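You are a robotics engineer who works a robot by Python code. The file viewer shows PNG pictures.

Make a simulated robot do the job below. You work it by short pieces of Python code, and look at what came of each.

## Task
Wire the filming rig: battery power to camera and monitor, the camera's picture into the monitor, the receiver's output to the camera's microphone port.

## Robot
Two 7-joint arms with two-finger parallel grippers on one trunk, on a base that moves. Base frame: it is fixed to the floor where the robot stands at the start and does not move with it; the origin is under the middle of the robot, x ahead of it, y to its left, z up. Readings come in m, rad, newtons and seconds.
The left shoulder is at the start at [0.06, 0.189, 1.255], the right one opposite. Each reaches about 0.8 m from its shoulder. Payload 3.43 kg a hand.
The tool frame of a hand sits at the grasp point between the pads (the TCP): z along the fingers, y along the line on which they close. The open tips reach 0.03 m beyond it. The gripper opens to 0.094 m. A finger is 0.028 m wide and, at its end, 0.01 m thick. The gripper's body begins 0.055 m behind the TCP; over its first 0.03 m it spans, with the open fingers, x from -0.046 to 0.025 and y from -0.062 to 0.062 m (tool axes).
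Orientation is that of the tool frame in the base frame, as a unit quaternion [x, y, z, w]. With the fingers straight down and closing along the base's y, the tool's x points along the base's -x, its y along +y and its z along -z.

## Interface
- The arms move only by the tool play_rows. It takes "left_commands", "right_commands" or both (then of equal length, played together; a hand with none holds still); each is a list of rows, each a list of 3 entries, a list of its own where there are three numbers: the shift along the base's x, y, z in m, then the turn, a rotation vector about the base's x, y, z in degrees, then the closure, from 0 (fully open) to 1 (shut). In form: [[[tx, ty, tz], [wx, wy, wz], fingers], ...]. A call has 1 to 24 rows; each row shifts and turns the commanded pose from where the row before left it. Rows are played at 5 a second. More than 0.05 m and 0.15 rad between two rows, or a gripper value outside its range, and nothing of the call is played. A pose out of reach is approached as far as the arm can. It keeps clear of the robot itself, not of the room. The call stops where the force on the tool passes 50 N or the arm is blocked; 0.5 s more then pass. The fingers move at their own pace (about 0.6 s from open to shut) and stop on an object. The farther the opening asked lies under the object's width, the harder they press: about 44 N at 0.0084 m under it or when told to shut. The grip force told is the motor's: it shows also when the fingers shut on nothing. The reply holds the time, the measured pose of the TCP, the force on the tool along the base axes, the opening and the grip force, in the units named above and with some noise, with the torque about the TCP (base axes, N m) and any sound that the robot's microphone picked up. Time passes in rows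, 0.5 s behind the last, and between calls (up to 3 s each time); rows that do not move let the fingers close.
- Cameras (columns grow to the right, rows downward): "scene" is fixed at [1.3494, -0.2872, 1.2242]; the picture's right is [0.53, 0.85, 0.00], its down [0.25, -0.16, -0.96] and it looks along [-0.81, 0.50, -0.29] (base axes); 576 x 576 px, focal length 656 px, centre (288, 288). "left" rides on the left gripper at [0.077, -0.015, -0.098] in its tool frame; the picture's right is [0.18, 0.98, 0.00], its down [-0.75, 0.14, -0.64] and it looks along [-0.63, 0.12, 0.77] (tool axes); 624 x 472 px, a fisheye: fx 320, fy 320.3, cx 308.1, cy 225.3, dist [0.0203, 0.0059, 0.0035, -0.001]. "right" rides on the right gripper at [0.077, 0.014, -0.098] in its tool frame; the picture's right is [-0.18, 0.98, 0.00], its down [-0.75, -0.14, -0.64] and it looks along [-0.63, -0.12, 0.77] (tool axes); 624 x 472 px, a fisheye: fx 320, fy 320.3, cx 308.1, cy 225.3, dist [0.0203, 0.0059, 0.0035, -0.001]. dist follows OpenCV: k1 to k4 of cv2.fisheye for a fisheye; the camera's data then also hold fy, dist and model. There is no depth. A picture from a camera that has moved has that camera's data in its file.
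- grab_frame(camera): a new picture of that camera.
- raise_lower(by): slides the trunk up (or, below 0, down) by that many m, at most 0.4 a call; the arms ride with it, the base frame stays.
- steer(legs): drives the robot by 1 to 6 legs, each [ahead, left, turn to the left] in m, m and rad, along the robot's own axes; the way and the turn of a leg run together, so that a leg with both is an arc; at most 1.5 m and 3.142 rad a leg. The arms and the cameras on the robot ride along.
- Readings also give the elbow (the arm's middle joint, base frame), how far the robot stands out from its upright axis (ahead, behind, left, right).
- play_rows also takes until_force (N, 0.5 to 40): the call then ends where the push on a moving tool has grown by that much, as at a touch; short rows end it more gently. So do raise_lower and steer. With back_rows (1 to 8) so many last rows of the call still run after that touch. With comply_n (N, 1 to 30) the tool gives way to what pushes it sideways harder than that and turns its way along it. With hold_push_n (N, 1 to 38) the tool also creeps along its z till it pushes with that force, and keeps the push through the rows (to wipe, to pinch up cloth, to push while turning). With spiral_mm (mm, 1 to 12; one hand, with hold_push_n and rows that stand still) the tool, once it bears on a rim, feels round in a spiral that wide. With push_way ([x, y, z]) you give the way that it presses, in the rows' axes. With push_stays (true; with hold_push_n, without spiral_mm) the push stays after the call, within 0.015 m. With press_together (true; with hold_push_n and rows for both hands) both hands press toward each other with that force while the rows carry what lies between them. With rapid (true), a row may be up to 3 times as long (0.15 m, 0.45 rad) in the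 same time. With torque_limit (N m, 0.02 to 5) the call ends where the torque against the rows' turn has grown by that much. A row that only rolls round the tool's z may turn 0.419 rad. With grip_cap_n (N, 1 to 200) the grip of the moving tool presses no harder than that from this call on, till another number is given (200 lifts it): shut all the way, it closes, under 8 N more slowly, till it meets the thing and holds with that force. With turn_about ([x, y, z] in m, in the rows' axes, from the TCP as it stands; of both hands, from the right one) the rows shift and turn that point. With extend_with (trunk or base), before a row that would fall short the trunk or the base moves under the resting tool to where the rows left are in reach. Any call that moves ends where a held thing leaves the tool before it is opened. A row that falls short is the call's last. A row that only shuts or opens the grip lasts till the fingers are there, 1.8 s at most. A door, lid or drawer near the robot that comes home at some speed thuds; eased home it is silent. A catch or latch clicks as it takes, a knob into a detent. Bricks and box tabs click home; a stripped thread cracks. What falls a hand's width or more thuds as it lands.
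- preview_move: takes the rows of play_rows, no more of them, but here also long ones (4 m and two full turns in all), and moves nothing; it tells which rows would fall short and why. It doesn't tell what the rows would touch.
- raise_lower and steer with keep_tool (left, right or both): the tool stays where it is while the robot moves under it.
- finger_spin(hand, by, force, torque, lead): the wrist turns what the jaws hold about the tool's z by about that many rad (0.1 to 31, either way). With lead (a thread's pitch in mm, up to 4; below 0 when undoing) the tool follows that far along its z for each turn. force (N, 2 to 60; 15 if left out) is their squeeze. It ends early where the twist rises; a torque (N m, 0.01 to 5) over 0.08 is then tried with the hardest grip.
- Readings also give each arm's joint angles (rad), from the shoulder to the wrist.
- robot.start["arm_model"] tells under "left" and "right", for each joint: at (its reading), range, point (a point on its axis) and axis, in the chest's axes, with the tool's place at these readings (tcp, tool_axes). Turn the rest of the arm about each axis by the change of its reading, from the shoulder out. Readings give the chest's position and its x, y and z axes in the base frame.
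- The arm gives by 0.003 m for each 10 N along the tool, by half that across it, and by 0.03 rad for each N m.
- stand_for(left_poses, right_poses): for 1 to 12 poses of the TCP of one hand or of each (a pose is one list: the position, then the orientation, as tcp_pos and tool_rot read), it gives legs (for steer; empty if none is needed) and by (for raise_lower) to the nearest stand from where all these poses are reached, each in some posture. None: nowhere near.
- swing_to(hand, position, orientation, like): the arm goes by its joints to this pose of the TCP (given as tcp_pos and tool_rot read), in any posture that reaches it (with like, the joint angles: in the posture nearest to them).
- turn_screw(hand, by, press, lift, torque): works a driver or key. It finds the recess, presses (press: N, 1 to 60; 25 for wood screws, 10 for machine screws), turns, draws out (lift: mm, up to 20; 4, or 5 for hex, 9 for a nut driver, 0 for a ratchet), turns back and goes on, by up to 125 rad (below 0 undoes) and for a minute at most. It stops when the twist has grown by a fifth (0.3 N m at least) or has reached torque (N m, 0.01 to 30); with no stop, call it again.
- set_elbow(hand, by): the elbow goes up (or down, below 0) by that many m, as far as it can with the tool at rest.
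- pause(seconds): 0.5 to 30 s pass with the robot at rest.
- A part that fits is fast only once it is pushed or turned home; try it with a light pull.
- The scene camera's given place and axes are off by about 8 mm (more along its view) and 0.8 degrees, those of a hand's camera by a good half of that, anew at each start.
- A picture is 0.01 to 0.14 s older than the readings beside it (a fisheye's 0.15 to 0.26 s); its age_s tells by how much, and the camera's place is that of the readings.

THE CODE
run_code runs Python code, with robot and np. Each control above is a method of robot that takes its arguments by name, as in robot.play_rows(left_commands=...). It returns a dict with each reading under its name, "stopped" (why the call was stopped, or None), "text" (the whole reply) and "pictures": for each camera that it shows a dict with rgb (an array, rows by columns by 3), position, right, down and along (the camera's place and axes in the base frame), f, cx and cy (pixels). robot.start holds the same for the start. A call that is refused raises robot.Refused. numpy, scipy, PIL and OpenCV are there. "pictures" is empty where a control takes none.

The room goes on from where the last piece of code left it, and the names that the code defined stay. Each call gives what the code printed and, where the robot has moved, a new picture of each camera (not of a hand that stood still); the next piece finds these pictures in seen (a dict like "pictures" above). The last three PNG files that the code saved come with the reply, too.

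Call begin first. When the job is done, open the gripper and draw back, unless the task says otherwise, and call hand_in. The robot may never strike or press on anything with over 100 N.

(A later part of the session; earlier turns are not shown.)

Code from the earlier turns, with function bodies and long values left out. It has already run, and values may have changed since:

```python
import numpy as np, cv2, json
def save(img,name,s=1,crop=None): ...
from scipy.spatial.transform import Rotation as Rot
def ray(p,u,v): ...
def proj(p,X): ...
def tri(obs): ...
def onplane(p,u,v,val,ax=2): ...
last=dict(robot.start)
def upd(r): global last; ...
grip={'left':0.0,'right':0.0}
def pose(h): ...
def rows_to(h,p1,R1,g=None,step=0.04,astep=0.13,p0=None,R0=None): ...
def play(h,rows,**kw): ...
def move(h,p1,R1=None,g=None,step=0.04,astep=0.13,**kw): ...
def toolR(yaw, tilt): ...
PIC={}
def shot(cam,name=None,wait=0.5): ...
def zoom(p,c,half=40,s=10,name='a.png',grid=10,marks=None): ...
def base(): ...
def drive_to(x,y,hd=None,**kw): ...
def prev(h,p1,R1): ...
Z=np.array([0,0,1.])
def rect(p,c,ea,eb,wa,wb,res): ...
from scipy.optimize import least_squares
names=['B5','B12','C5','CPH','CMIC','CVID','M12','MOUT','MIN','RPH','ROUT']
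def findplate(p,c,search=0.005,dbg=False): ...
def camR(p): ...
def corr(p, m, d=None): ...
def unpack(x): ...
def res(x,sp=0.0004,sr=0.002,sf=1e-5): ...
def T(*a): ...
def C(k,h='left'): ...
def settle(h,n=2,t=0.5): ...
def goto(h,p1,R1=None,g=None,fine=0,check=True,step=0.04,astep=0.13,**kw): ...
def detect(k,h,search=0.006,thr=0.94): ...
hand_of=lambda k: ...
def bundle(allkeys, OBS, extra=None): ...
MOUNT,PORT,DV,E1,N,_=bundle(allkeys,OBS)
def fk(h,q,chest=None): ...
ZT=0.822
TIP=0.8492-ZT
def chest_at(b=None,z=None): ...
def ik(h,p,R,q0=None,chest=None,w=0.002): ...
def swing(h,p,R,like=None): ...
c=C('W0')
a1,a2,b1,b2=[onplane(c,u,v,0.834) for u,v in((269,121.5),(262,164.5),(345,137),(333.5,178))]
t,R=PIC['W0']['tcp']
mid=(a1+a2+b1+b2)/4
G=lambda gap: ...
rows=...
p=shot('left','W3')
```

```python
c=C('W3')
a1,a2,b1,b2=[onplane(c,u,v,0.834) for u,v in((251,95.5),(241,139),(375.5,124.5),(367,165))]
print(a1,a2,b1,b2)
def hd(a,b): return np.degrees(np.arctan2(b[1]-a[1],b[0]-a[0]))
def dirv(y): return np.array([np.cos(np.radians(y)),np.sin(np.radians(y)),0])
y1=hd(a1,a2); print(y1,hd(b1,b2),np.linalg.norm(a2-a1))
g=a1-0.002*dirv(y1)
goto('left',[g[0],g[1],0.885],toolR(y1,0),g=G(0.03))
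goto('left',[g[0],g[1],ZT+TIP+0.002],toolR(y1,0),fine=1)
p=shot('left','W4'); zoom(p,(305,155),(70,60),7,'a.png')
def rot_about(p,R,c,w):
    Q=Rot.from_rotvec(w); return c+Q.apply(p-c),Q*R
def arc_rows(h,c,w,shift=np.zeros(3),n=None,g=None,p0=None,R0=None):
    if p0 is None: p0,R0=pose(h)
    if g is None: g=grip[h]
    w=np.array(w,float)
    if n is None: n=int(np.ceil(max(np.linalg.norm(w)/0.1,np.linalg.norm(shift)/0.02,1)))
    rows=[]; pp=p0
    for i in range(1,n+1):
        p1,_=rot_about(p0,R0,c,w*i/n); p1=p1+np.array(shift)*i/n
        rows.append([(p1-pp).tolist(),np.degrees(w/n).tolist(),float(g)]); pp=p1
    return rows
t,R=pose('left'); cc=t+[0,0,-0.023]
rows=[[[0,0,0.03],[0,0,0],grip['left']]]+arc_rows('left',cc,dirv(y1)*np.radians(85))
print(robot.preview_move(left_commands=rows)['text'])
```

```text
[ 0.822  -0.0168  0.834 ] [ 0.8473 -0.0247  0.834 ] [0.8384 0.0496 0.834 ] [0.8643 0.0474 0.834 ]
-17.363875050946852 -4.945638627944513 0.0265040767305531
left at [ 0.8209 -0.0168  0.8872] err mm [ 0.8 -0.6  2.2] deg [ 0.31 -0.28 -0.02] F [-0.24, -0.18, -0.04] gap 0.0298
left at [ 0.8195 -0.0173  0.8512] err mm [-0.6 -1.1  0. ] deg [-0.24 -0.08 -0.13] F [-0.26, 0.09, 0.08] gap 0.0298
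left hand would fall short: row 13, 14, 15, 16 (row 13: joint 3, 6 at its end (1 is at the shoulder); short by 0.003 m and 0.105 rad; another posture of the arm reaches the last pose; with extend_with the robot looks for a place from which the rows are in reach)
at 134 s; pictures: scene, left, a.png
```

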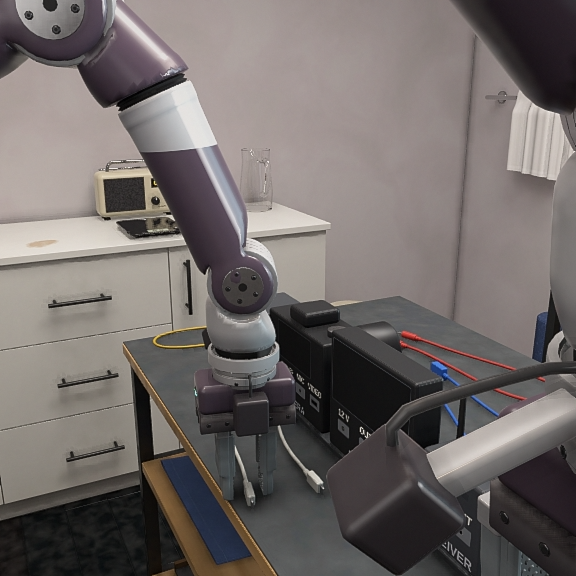

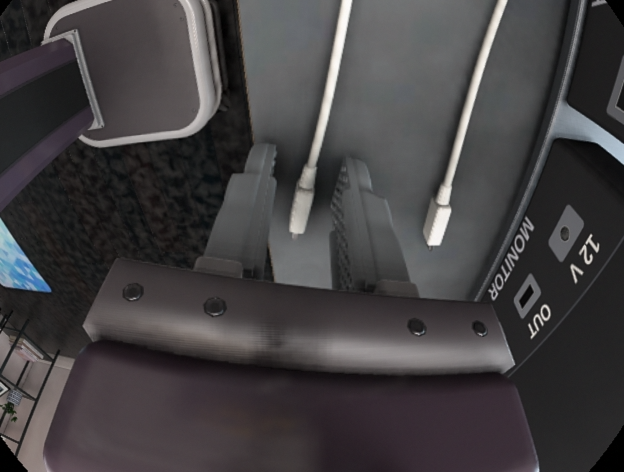

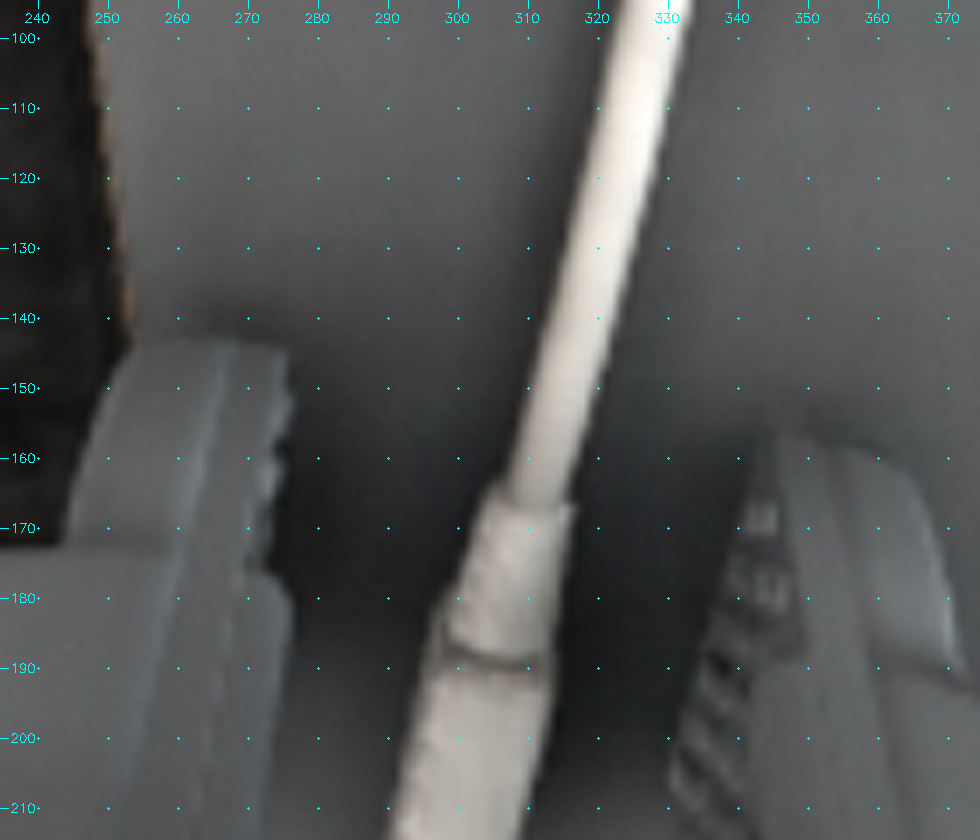

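```python
r=play('left',[[[0,0,0],[0,0,0],1.0]]*3); print(last['left_finger_gap'],last['left_grip_force'],last['left_force'])
sh=fk('left',last['left_joint angles'])[0][1]; t,R=pose('left')
tgt=np.array([t[0],t[1]+0.008,t[2]+0.022]); y2=hd(sh,tgt)-90; print(sh,y2)
goto('left',tgt,toolR(y2,0))
t,R=pose('left'); cc=t+[0,0,-0.023]
rows=arc_rows('left',cc,dirv(y2)*np.radians(85))
txt=robot.preview_move(left_commands=rows)['text']; print(txt)
for i in range(0,len(rows)+1,3):
    p1,R1=rot_about(t,R,cc,dirv(y2)*np.radians(85)*i/len(rows)); print(i,ik('left',p1,R1,last['left_joint angles']))
```

```text
0.0067 44.1 [-0.1, -0.6, -0.2]
[ 0.6299 -0.3978  1.154 ] -25.987873361555643
left at [ 0.82   -0.0101  0.8737] err mm [ 0.6 -1.1  0.3] deg [-0.42  0.21  0.11] F [0.07, -0.03, -0.29] gap 0.0067
every row is in reach
0 (array([-0.3659,  0.8943,  0.1478,  1.6215,  0.0034,  0.4848, -1.5689]), 1.416104473129719e-07)
3 (array([-0.3665,  0.7505,  0.2829,  1.8424, -0.0175, -0.024 , -1.5475]), 2.4560117990832462e-05)
6 (array([-0.3674,  0.6915,  0.456 ,  1.9531,  0.0023, -0.5454, -1.5663]), 4.42203196070495e-05)
9 (array([-0.3685,  0.7202,  0.6665,  1.923 ,  0.0039, -1.0512, -1.566 ]), 5.879237217122982e-05)
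12 (array([-0.3699,  0.8427,  0.8498,  1.7624,  0.0059, -1.493 , -1.5652]), 6.406737970733697e-05)
15 (array([-0.371 ,  1.0563,  0.922 ,  1.5308,  0.0082, -1.844 , -1.5643]), 6.181239705129937e-05)
at 136 s; pictures: scene, left
```

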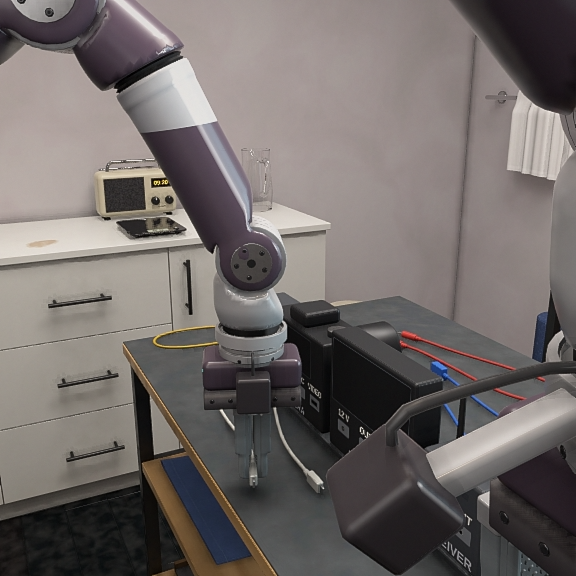

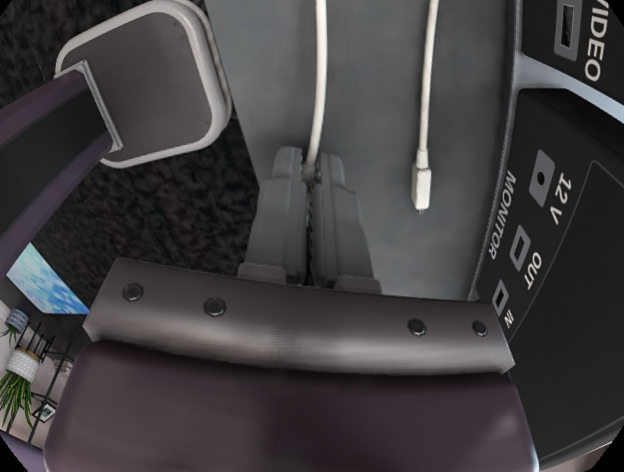

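```python
r=play('left',rows); settle('left',1); print(pose('left')[0],last['left_joint angles'],last['left_mean force'],last['left_ft_torque'])
s=shot('scene'); zoom(s,(270,440),(90,90),5,'a.png',grid=20)
```

```text
[ 0.8114 -0.0283  0.8525] [-0.375, 1.054, 0.911, 1.539, 0.014, -1.841, -1.562] [0.28, -0.09, -0.27] [0.02, 0.0, 0.01]
at 141 s; pictures: scene, left, a.png
```

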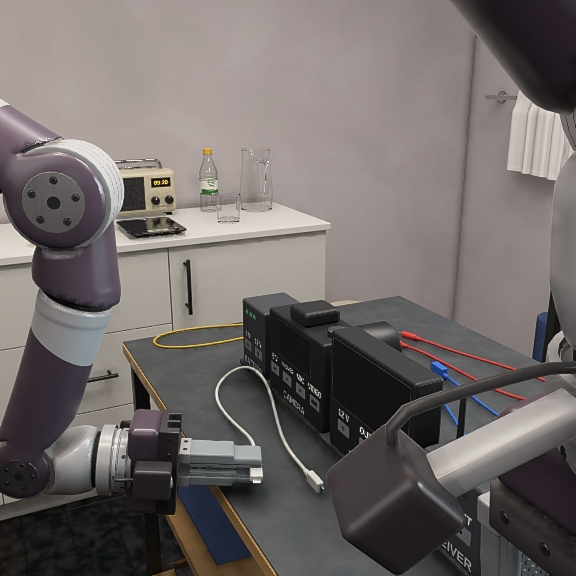

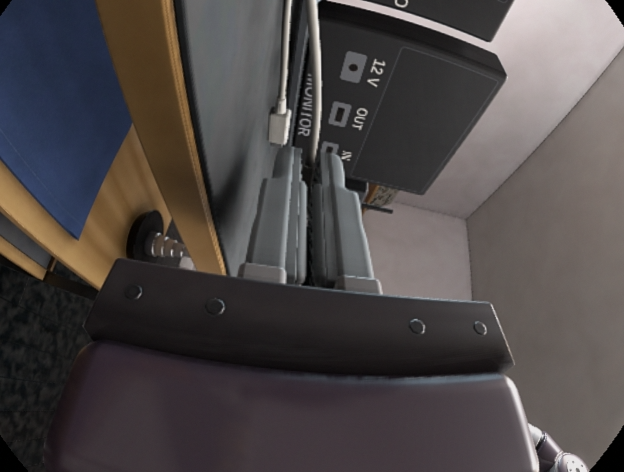

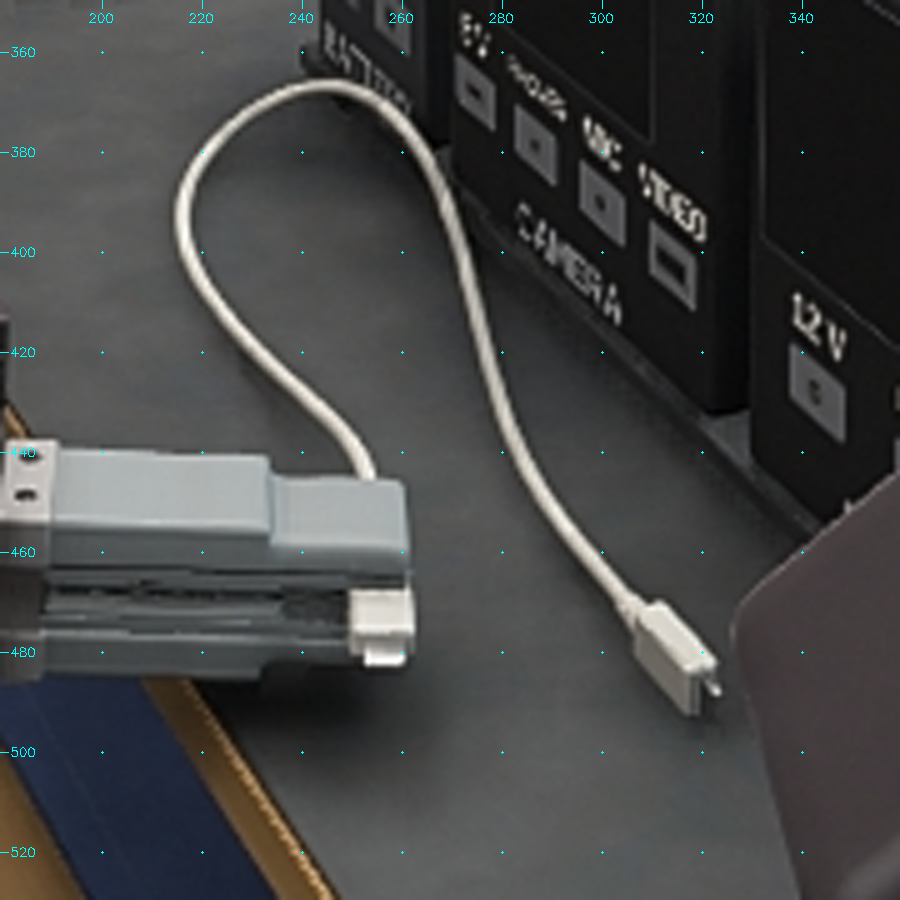

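```python
t,R=pose('left')
play('left',[[[0.002,0.006,-0.002],[0,0,0],1.0]]*2)
r=play('left',[[[0,0,-0.001],[0,0,0],1.0]]*14,until_force=2.5); settle('left',1)
print(pose('left')[0],last['left_mean force'])
s=shot('scene'); zoom(s,(270,460),(60,50),6,'a.png',grid=20)
play('left',[[[0,0,0.002],[0,0,0],1.0]])
play('left',[[[0,0,0.0015],[0,0,0],G(0.010)],[[0,0,0.0015],[0,0,0],G(0.013)],[[0,0,0],[0,0,0],G(0.013)]])
s=shot('scene'); zoom(s,(270,460),(60,50),6,'b.png',grid=20)
print(last['left_finger_gap'],last['left_mean force'],pose('left')[0])
```

```text
STOPPED: stopped in row 12 (left hand): the force on the tool changed by as much as was asked; the commanded pose now lies on the row's line, as far along as the tool got
[ 0.815  -0.0163  0.8383] [-0.02, -0.08, -0.06]
0.0134 [-0.51, -0.35, 0.04] [ 0.815  -0.0163  0.8428]
at 148 s; pictures: scene, left, a.png, b.png
```

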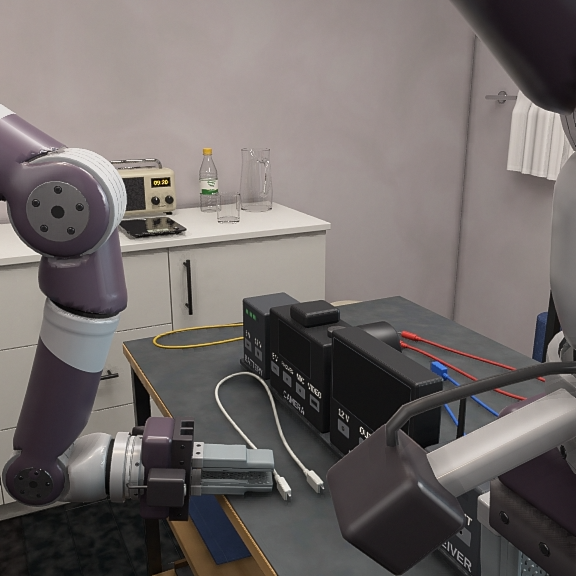

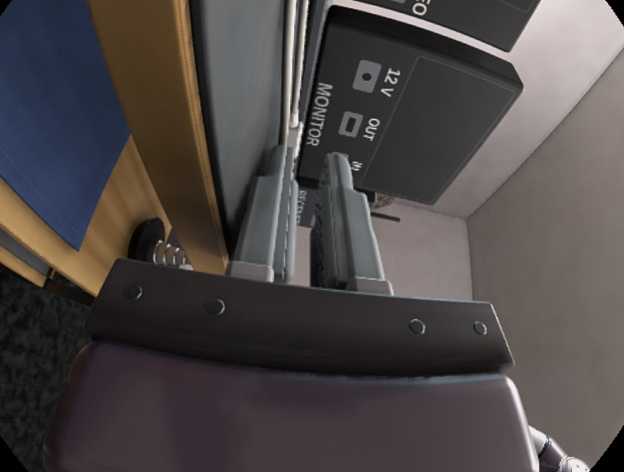

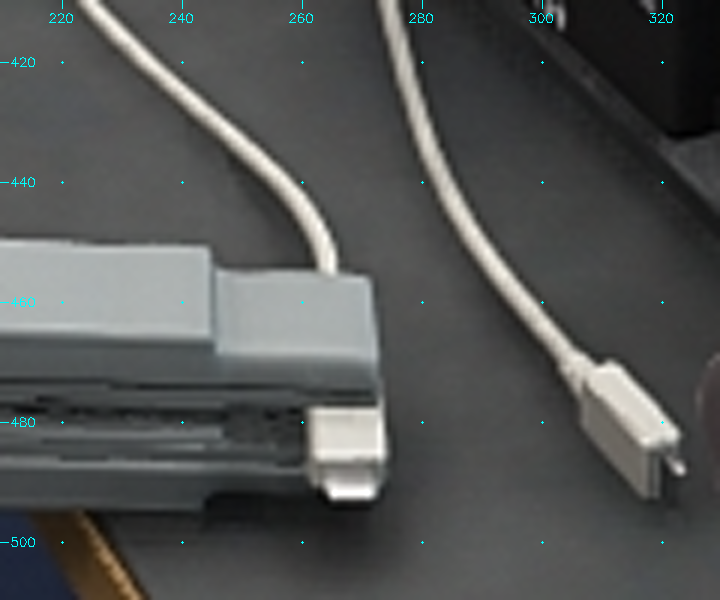

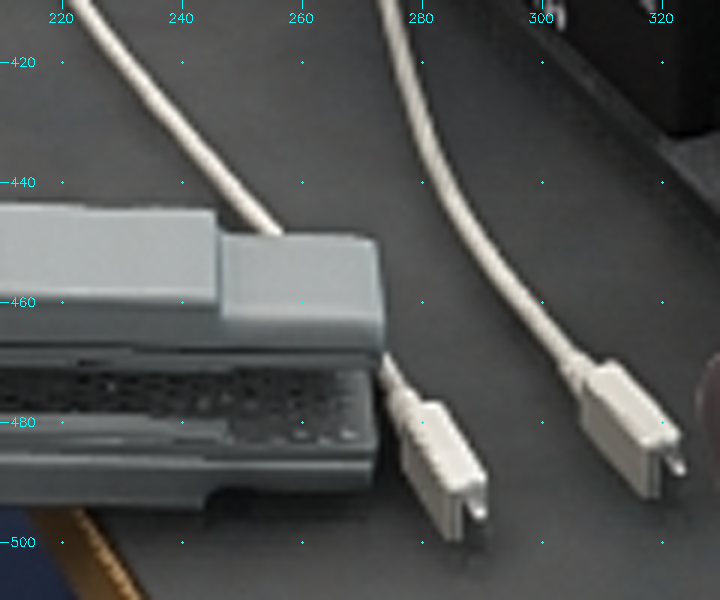

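```python
t,R=pose('left'); zt=R.apply([0,0,1])
goto('left',t-0.025*zt+[0,0,0.003],R)
t,R=pose('left')
goto('left',t+[0,0,0.06]+0.02*np.array([zt[0],zt[1],0]),R)
t,R=pose('left'); cc=t+0.023*zt
sh=fk('left',last['left_joint angles'])[0][1]
rows=arc_rows('left',cc,-dirv(y2)*np.radians(85))
txt=robot.preview_move(left_commands=rows)['text']; print(txt)
if 'every' in txt: play('left',rows); settle('left',1)
print(pose('left')[0],last['left_joint angles'])
```

```text
left at [ 0.8028 -0.0396  0.8503] err mm [-1.3 -0.9  2.2] deg [-0.  0.  0.] F [-0.07, -0.07, -0.04] gap 0.0134
left at [ 0.8141 -0.0218  0.909 ] err mm [ 2.6 -0.1 -1.3] deg [ 0.05 -0.18  0.02] F [0.12, 0.22, -0.07] gap 0.0134
every row is in reach
[ 0.8215 -0.0003  0.9295] [-0.365, 0.744, 0.194, 1.583, 0.005, 0.625, -1.573]
at 154 s; pictures: scene, left
```

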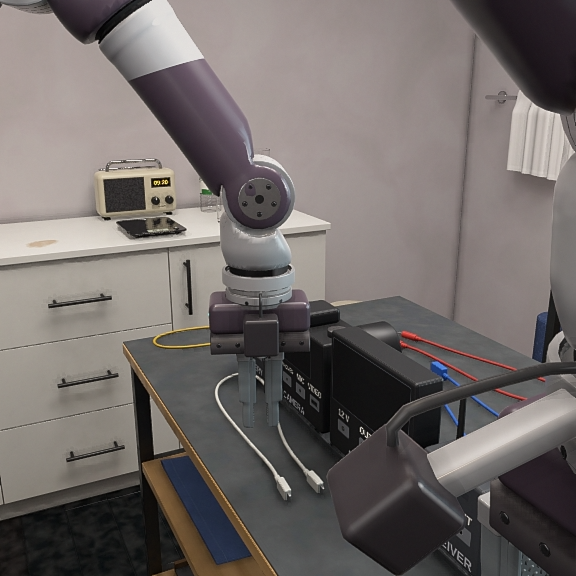

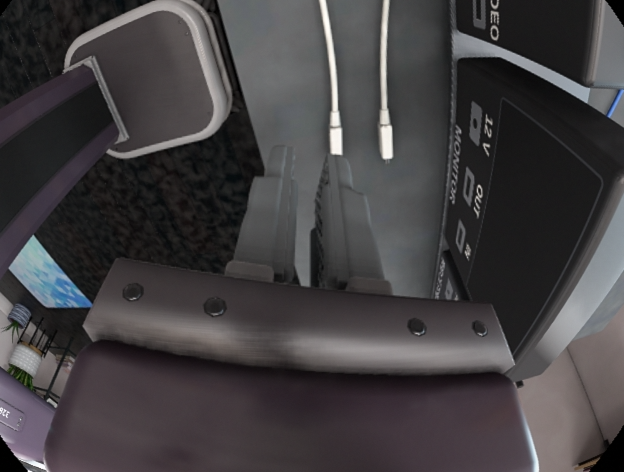

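```python
def refine(p,search=0.004,sp=0.001,sr=0.004,thr=0.95,verbose=True,rows=(8,300)):
    obs=[]
    for n in names:
        uv=proj(p,PORT[n])
        if p.get('model')=='fisheye' and not(12<uv[0]<612 and rows[0]<uv[1]<rows[1]): continue
        if np.dot(PORT[n]-p['position'],N)<0.02: continue
        q,s=findplate(p,PORT[n],search)
        if s>thr: obs.append((n,q))
    if not obs:
        if verbose: print('no ports')
        return p
    def f(d):
        c=corr(p,np.zeros(6),d)
        return np.concatenate([(proj(c,PORT[n])-q)/0.15 for n,q in obs]+[d[:3]/sp,d[3:]/sr])
    s=least_squares(f,np.zeros(6),x_scale=1e-3,loss='soft_l1',f_scale=2)
    if verbose: print('refine',[n for n,_ in obs],'d mm',np.round(s.x[:3]*1000,2),'deg',np.round(np.degrees(s.x[3:]),2),'rms',round(float(np.sqrt(np.mean(s.fun[:-6]**2))*0.15),2))
    c=corr(p,np.zeros(6),s.x); c['d']=s.x
    return c
S0=PIC['S0']
sobs={'B5':(248,345),'B12':(258.3,354.3),'C5':(274.8,368.5),'CPH':(286.8,378.8),'CMIC':(300,390.3),'CVID':(314.3,403),'M12':(343,428.3),'MOUT':(365.3,448),'MIN':(390,469.5),'RPH':(433,507.3),'ROUT':(460.2,531)}
f=lambda d:np.concatenate([(proj(corr(S0,np.zeros(6),d),PORT[n])-q)/0.4 for n,q in sobs.items()]+[d[:3]/0.008,d[3:]/0.014])
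s=least_squares(f,np.zeros(6),x_scale=1e-3); DS=s.x; print(DS,np.abs(s.fun[:-6]).max()*0.4)
def CS(p): return corr(p,np.zeros(6),DS)
Sc=CS(S0)
F0=PORT['B5'].copy(); F0[2]=0
def onface(p,u,v,off=0):
    o,d=ray(p,u,v); t=((F0+off*N-o)@N)/(d@N); return o+t*d
def rig(X): X=np.array(X); return np.array([(X-F0)@E1,(X-F0)@N,X[2]])
def unrig(a,b,z): return F0+a*E1+b*N+z*Z
im,a,b=rect(Sc,unrig(0.23,0,0.91),E1,Z,0.29,0.10,0.0005)
for zz in np.arange(0.82,1.01,0.02):
    y=int((1.01-zz)/0.0005); cv2.line(im,(0,y),(im.shape[1],y),(0,255,255),1); cv2.putText(im,'%.2f'%zz,(2,y-2),cv2.FONT_HERSHEY_SIMPLEX,0.4,(0,255,255),1)
save(im,'a.png')
print({n:np.round(rig(PORT[n])[0],4) for n in names})
```

```text
[ 0.0075 -0.0046  0.0078  0.0035 -0.0034  0.0124] 0.4183857115358478
{'B5': np.float64(0.0), 'B12': np.float64(0.037), 'C5': np.float64(0.093), 'CPH': np.float64(0.1301), 'CMIC': np.float64(0.1671), 'CVID': np.float64(0.2041), 'M12': np.float64(0.2717), 'MOUT': np.float64(0.3167), 'MIN': np.float64(0.3618), 'RPH': np.float64(0.4304), 'ROUT': np.float64(0.4674)}
at 154 s; pictures: a.png
```

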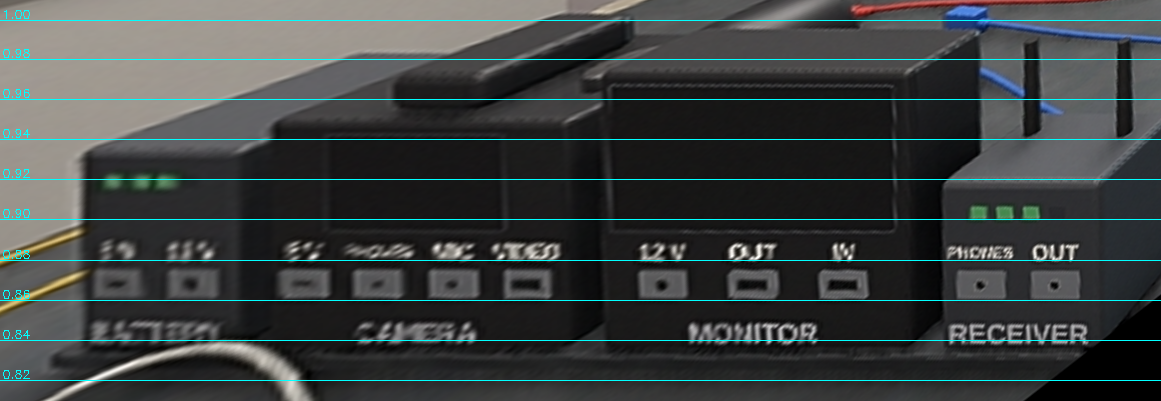

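```python
def toolQ(yaw,tilt,roll=0):
    # roll: about the heading axis; + moves the hand's body to the right of the heading
    return Rot.from_rotvec(dirv(yaw)*np.radians(roll))*toolR(yaw,tilt)
goto('left',[0.66,-0.06,1.02],toolR(20,5))
goto('right',[1.20,-0.10,1.06],toolR(50,0))
b=base(); drive_to(b[0]-0.15,b[1]+0.013)
goto('right',[0.90,-0.02,1.03],toolQ(-5,0,0))
shr=fk('right',last['right_joint angles'])[0][1]; print(shr,hd(shr,[0.87,0.04]))
goto('right',[0.875,0.015,0.91],toolQ(-3,0,12))
print(last['right_joint angles'],last['left_joint angles'])
p=shot('right','RW0'); c=refine(C('RW0')); zoom(p,(300,110),(100,90),5,'a.png')
```

```text
left at [ 0.6592 -0.0616  1.0203] err mm [-0.8 -1.6  0.3] deg [-0.08  0.1  -0.06] F [-0.33, 0.13, 0.04] gap 0.0134
right at [ 1.1995 -0.0996  1.0603] err mm [-0.5  0.4  0.3] deg [-0.11 -0.3  -0.2 ] F [-0.06, 0.01, -0.08] gap 0.094
base [ 0.6588 -0.4604  1.478 ] 84.7 None [0.462, 0.257, 0.287, 0.412]
right at [ 0.9001 -0.0214  1.0313] err mm [ 0.1 -1.4  1.3] deg [ 0.12  0.22 -0.39] F [0.22, 0.29, 0.08] gap 0.094
[ 0.8517 -0.4199  1.1522] 87.71925119172238
right at [0.8758 0.0161 0.9065] err mm [ 0.8  1.1 -3.5] deg [ 0.06 -0.06  0.23] F [-0.21, -0.06, -0.25] gap 0.094
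[-0.038, 0.873, -0.108, 1.983, 0.0, 0.18, 1.56] [0.044, 0.255, 0.244, 2.035, 0.145, 0.578, -1.292]
refine ['M12'] d mm [0.24 0.29 0.23] deg [ 0.06 -0.04 -0.01] rms 0.0
at 165 s; pictures: scene, right, left, a.png
```

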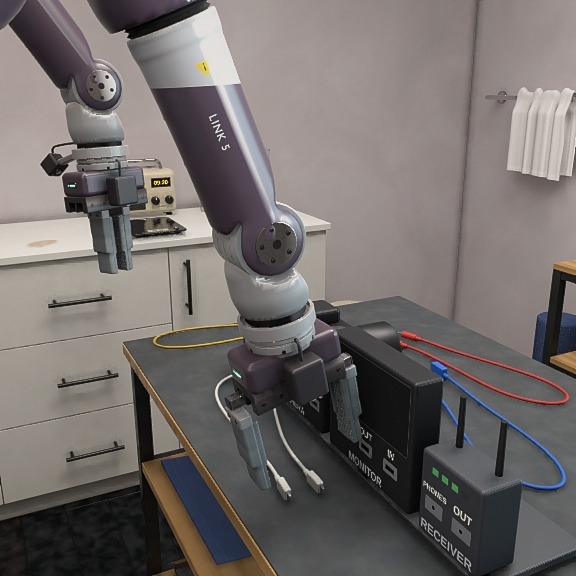

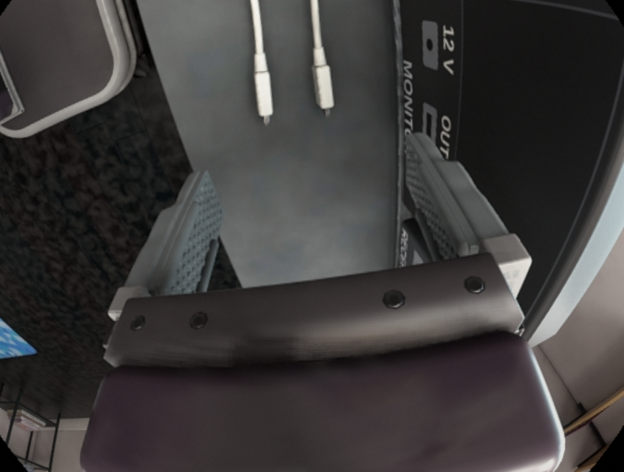

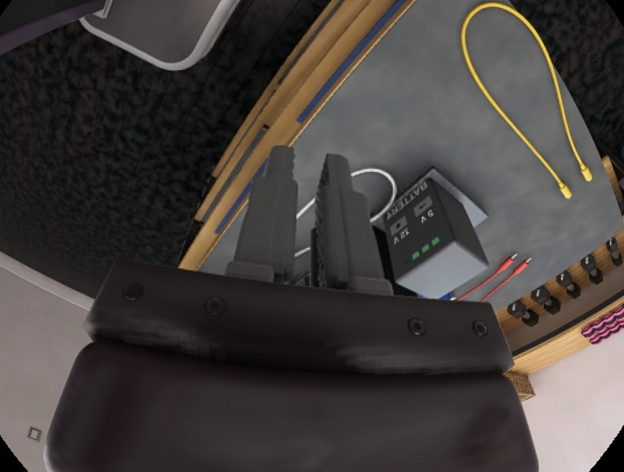

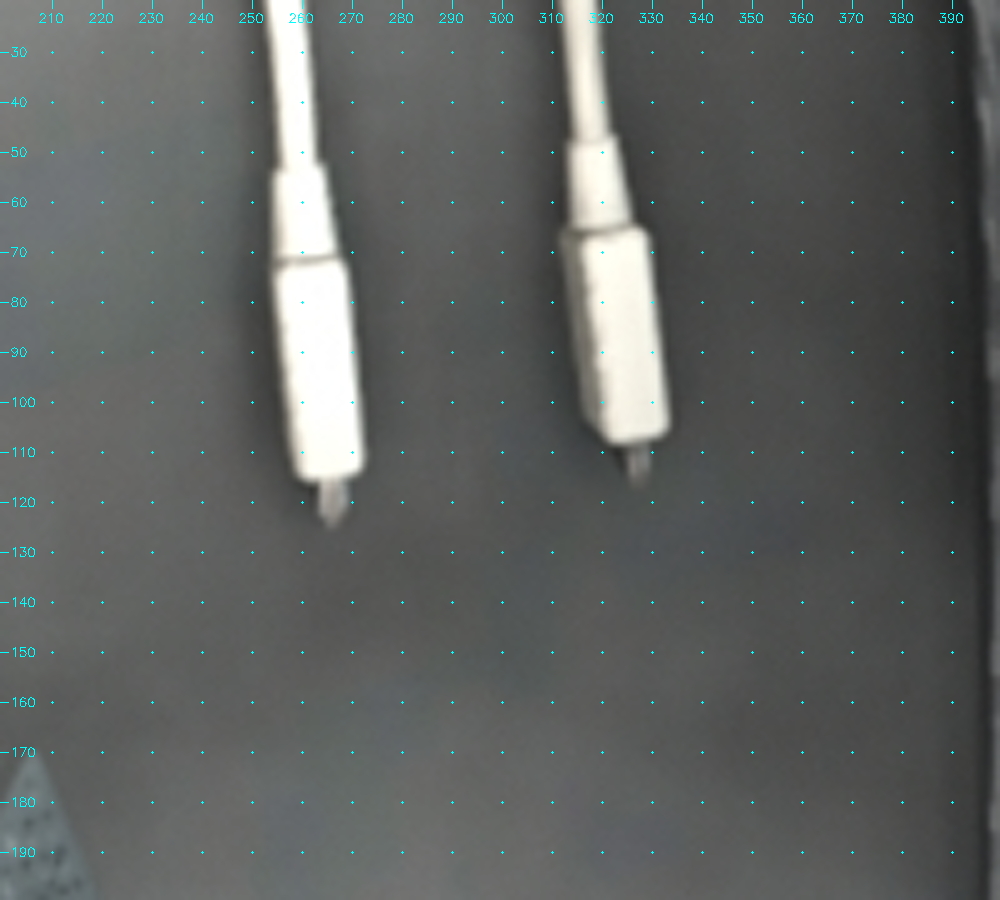

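```python
a1,a2,b1,b2=[onplane(c,u,v,0.834) for u,v in((262,71.5),(266,115.3),(322.5,65.8),(327,107.8))]
print(a1,a2,b1,b2,hd(a1,a2),hd(b1,b2),np.linalg.norm(b2-b1))
play('right',[[[0,0,0],[0,0,0],G(0.014)]]*3)
def place(R,pt_tool,X):
    # TCP position that puts the tool point pt_tool at X
    return np.array(X)-R.apply(pt_tool)
yA=hd(b1,b2); RA=toolQ(yA,0,12)
face=np.array([b2[0],b2[1],ZT])
X=face+0.002*dirv(yA)
goto('right',place(RA,[0.014,0,TIP],X+[0,0,0.022]),RA)
goto('right',place(RA,[0.014,0,TIP],X+[0,0,0.0045]),RA,fine=1)
p=shot('right','RW1'); zoom(p,(308,140),(50,45),10,'a.png')
print(last['right_joint angles'])
```

```text
[0.833  0.0172 0.834 ] [0.8582 0.0119 0.834 ] [0.8395 0.0504 0.834 ] [0.865  0.0474 0.834 ] -11.873785201204454 -6.641234495233296 0.02558927375646198
right at [0.8808 0.038  0.8714] err mm [ 0.6 -2.   0.8] deg [ 0.16 -0.47  0.02] F [0.09, -0.29, -0.05] gap 0.0139
right at [0.8804 0.0387 0.8536] err mm [ 0.2 -1.3  0.5] deg [-0.26  0.19 -0.49] F [0.23, 0.26, -0.29] gap 0.0138
[-0.04, 1.042, -0.086, 1.819, -0.068, 0.157, 1.707]
at 173 s; pictures: scene, right, a.png
```

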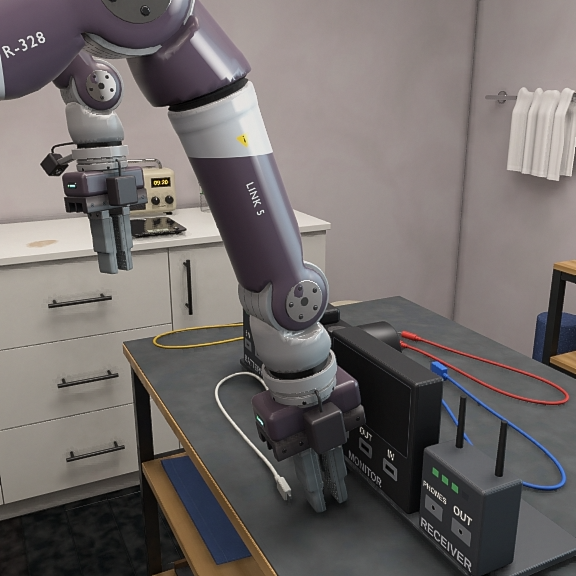

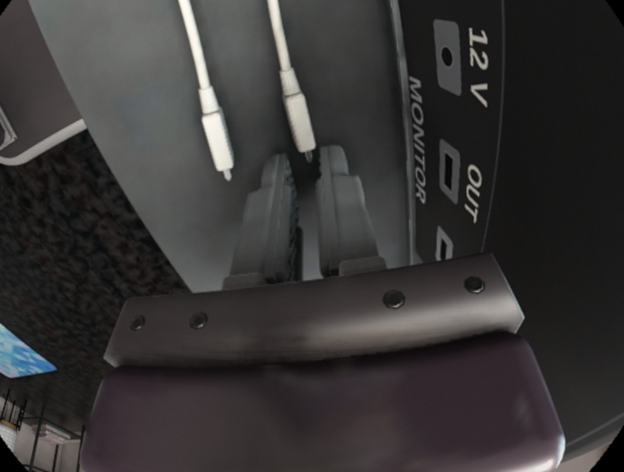

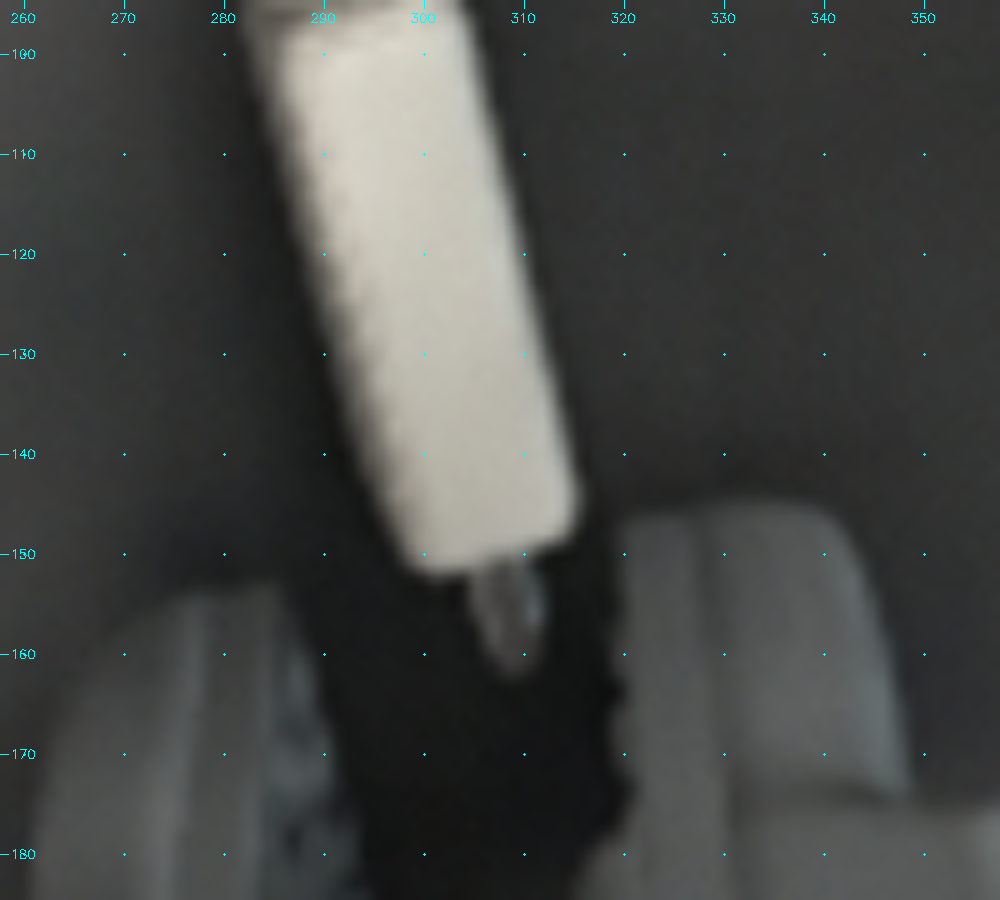

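```python
c=C('RW1'); t,R=PIC['RW1']['tcp']
def totool(X,tR): return tR[1].inv().apply(np.array(X)-tR[0])
f2=onplane(c,307.5,150.7,0.834); print('face top',f2,totool(f2,(t,R)))
for u,v in((319.5,146.5),(285.5,152.8)):
    o,dd=ray(c,u,v); ot=R.inv().apply(o-t); dt=R.inv().apply(dd); print('tip edge',ot+dt*(0.014-ot[0])/dt[0])
r=play('right',[[[0,0,-0.0007],[0,0,0],grip['right']]]*10,until_force=2); t,R=settle('right',2); print(t,last['right_mean force'])
play('right',[[[0,0,0.0006],[0,0,0],G(0.009)],[[0,0,0],[0,0,0],G(0.005)],[[0,0,0],[0,0,0],G(0.005)]])
print(last['right_finger_gap'],last['right_grip_force'])
p=shot('right','RW2'); zoom(p,(308,140),(50,45),10,'a.png')
```

```text
face top [0.8656 0.0473 0.834 ] [0.0156 0.0026 0.0206]
tip edge [0.014  0.0079 0.0259]
tip edge [ 0.014  -0.0079  0.0256]
STOPPED: stopped in row 2 (right hand): the force on the tool changed by as much as was asked; the commanded pose now lies on the row's line, as far along as the tool got
[0.8789 0.0387 0.8523] [0.07, 0.2, 0.11]
0.0055 0.1
at 177 s; pictures: scene, right, a.png
```

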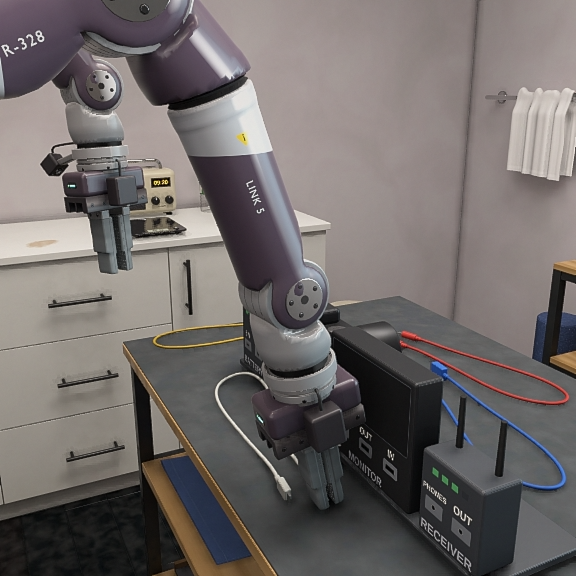

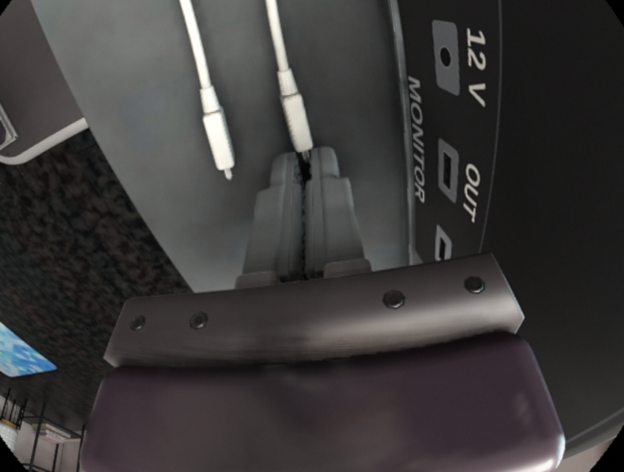

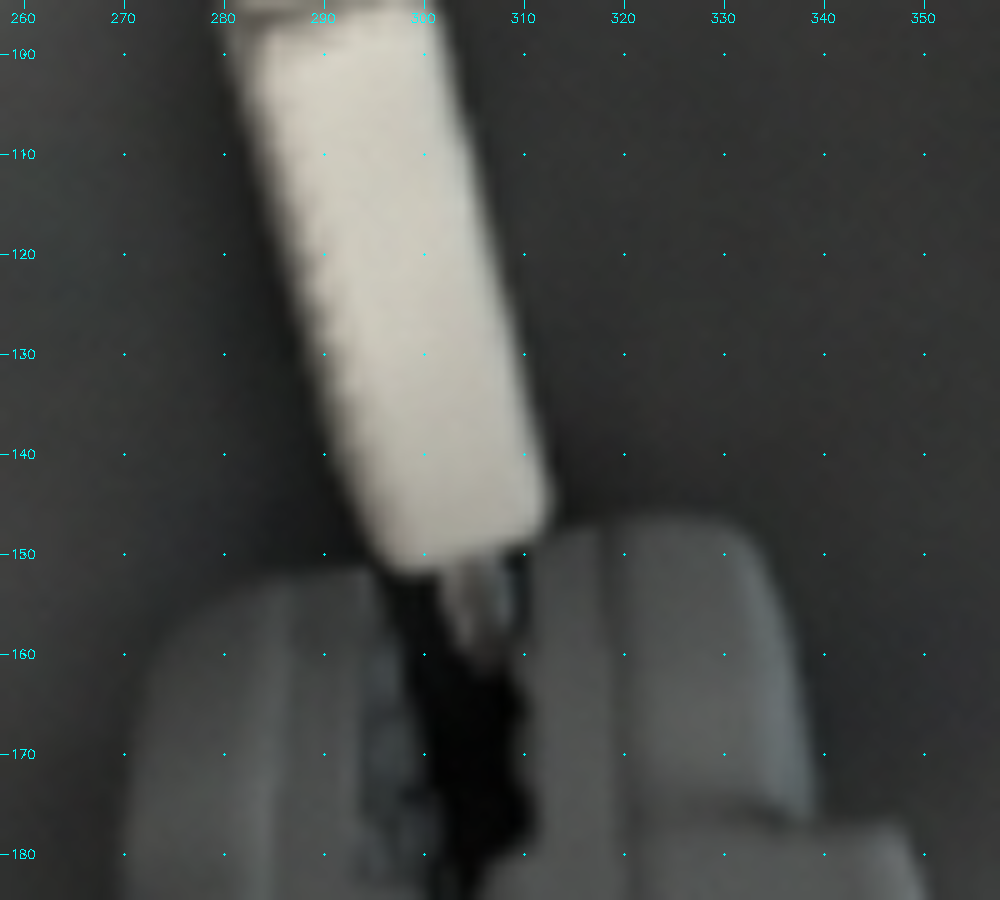

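```python
c=C('RW2'); t,R=PIC['RW2']['tcp']
def ray_tool(c,tR,u,v):
    o,dd=ray(c,u,v); return tR[1].inv().apply(o-tR[0]),tR[1].inv().apply(dd)
for u,v in((493,254),(127,298),(524,317),(105,345)):
    ot,dt=ray_tool(c,(t,R),u,v); print('body corner',ot+dt*(0.025-ot[0])/dt[0])
t,R=settle('right',2)
cc=t+R.apply([0,0,TIP])
p1,R1=rot_about(t,R,cc,-dirv(yA)*np.radians(4))
print('clear',rig(p1+R1.apply([0.025,0.055,-0.055])),rig(p1+R1.apply([-0.025,0.055,-0.055])))
play('right',arc_rows('right',cc,-dirv(yA)*np.radians(4),n=3))
r=play('right',[[[0,0,-0.0007],[0,0,0],grip['right']]]*10,until_force=2); t,R=settle('right',2); print(t,last['right_mean force'])
play('right',[[(-0.0012*dirv(yA)+[0,0,0.0002]).tolist(),[0,0,0],grip['right']]]*2)
p=shot('right','RW3'); zoom(p,(308,140),(50,45),10,'a.png')
play('right',[[[0,0,0],[0,0,0],1.0]]*3)
print(last['right_finger_gap'],last['right_grip_force'],last['right_force'])
p=shot('right','RW4'); zoom(p,(308,130),(50,55),9,'b.png')
```

```text
body corner [ 0.025   0.0456 -0.0629]
body corner [ 0.025  -0.0441 -0.062 ]
body corner [ 0.025   0.0454 -0.0798]
body corner [ 0.025  -0.0452 -0.0764]
clear [ 0.3006 -0.0057  0.9156] [ 0.3505 -0.0076  0.9154]
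STOPPED: stopped in row 8 (right hand): the force on the tool changed by as much as was asked; the commanded pose now lies on the row's line, as far along as the tool got
[0.879  0.0392 0.8516] [0.08, -0.3, 0.33]
0.0012 43.8 [-0.4, 0.0, 0.2]
at 185 s; pictures: scene, right, a.png, b.png
```

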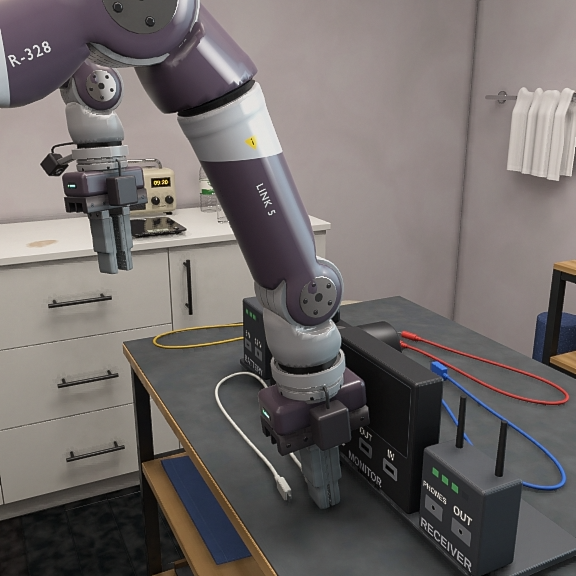

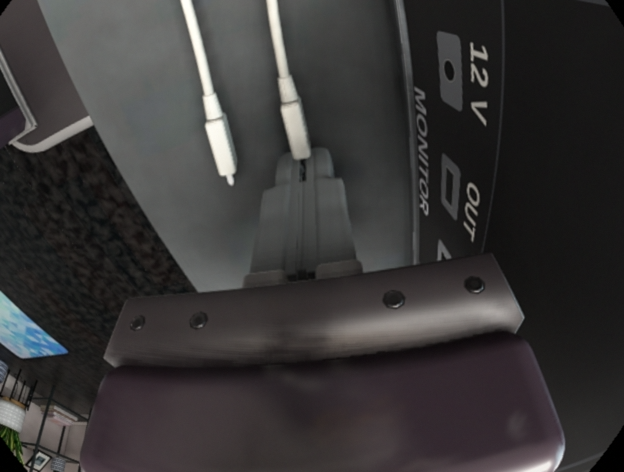

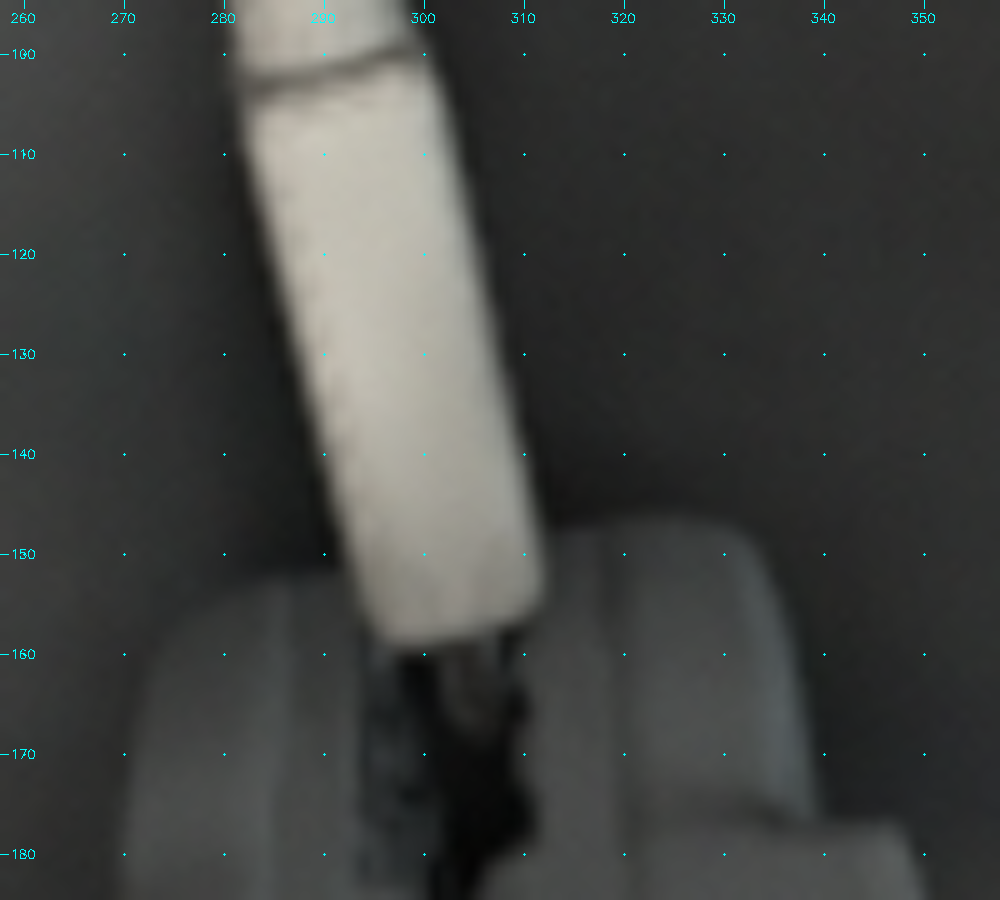

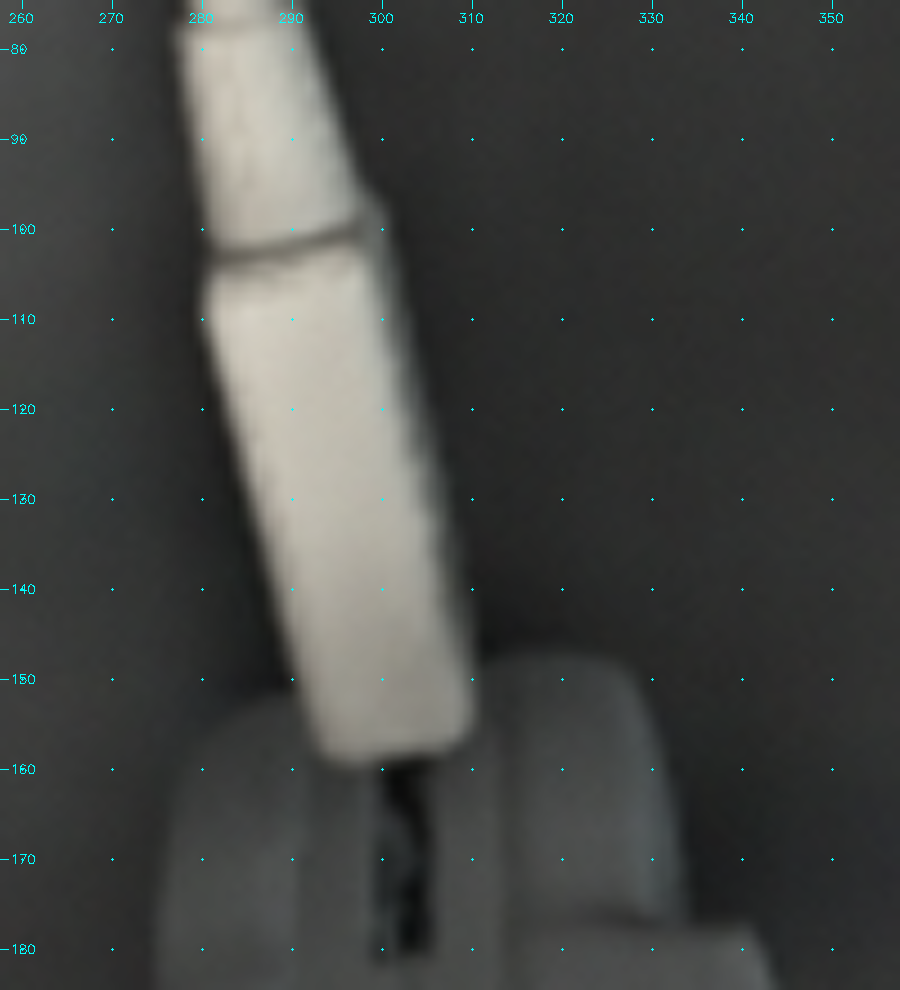

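```python
t,R=pose('right')
goto('right',t+[0,-0.008,0.02],R,step=0.01)
p=shot('right','RW5'); zoom(p,(308,130),(50,55),9,'a.png'); print(last['right_finger_gap'])
PA=np.array([0.014,0,0.024])   # plug face centre in the right tool frame (rough)
shr=fk('right',last['right_joint angles'])[0][1]
Xh=np.array([0.862,0.02,0.895]); yH=hd(shr,Xh+0.014*dirv(0))-90; print(yH)
RA=toolQ(yH,0,8)
goto('right',place(RA,PA,Xh),RA,step=0.01)
rows=arc_rows('right',Xh,dirv(yH)*np.radians(82))
print(robot.preview_move(right_commands=rows)['text'], last['right_joint angles'])
```

```text
right at [0.877  0.0328 0.8722] err mm [ 0.3  0.2 -0.7] deg [0.01 0.11 0.01] F [0.08, -0.3, -0.2] gap 0.0012
0.0012
-3.1654325227723916
right at [0.8752 0.0152 0.9185] err mm [-0.6 -0.7 -0.3] deg [ 0.15 -0.02  0.18] F [0.12, 0.23, -0.22] gap 0.0012
every row is in reach [-0.04, 0.853, -0.101, 1.927, 0.002, 0.321, 1.569]
at 189 s; pictures: scene, right, a.png
```

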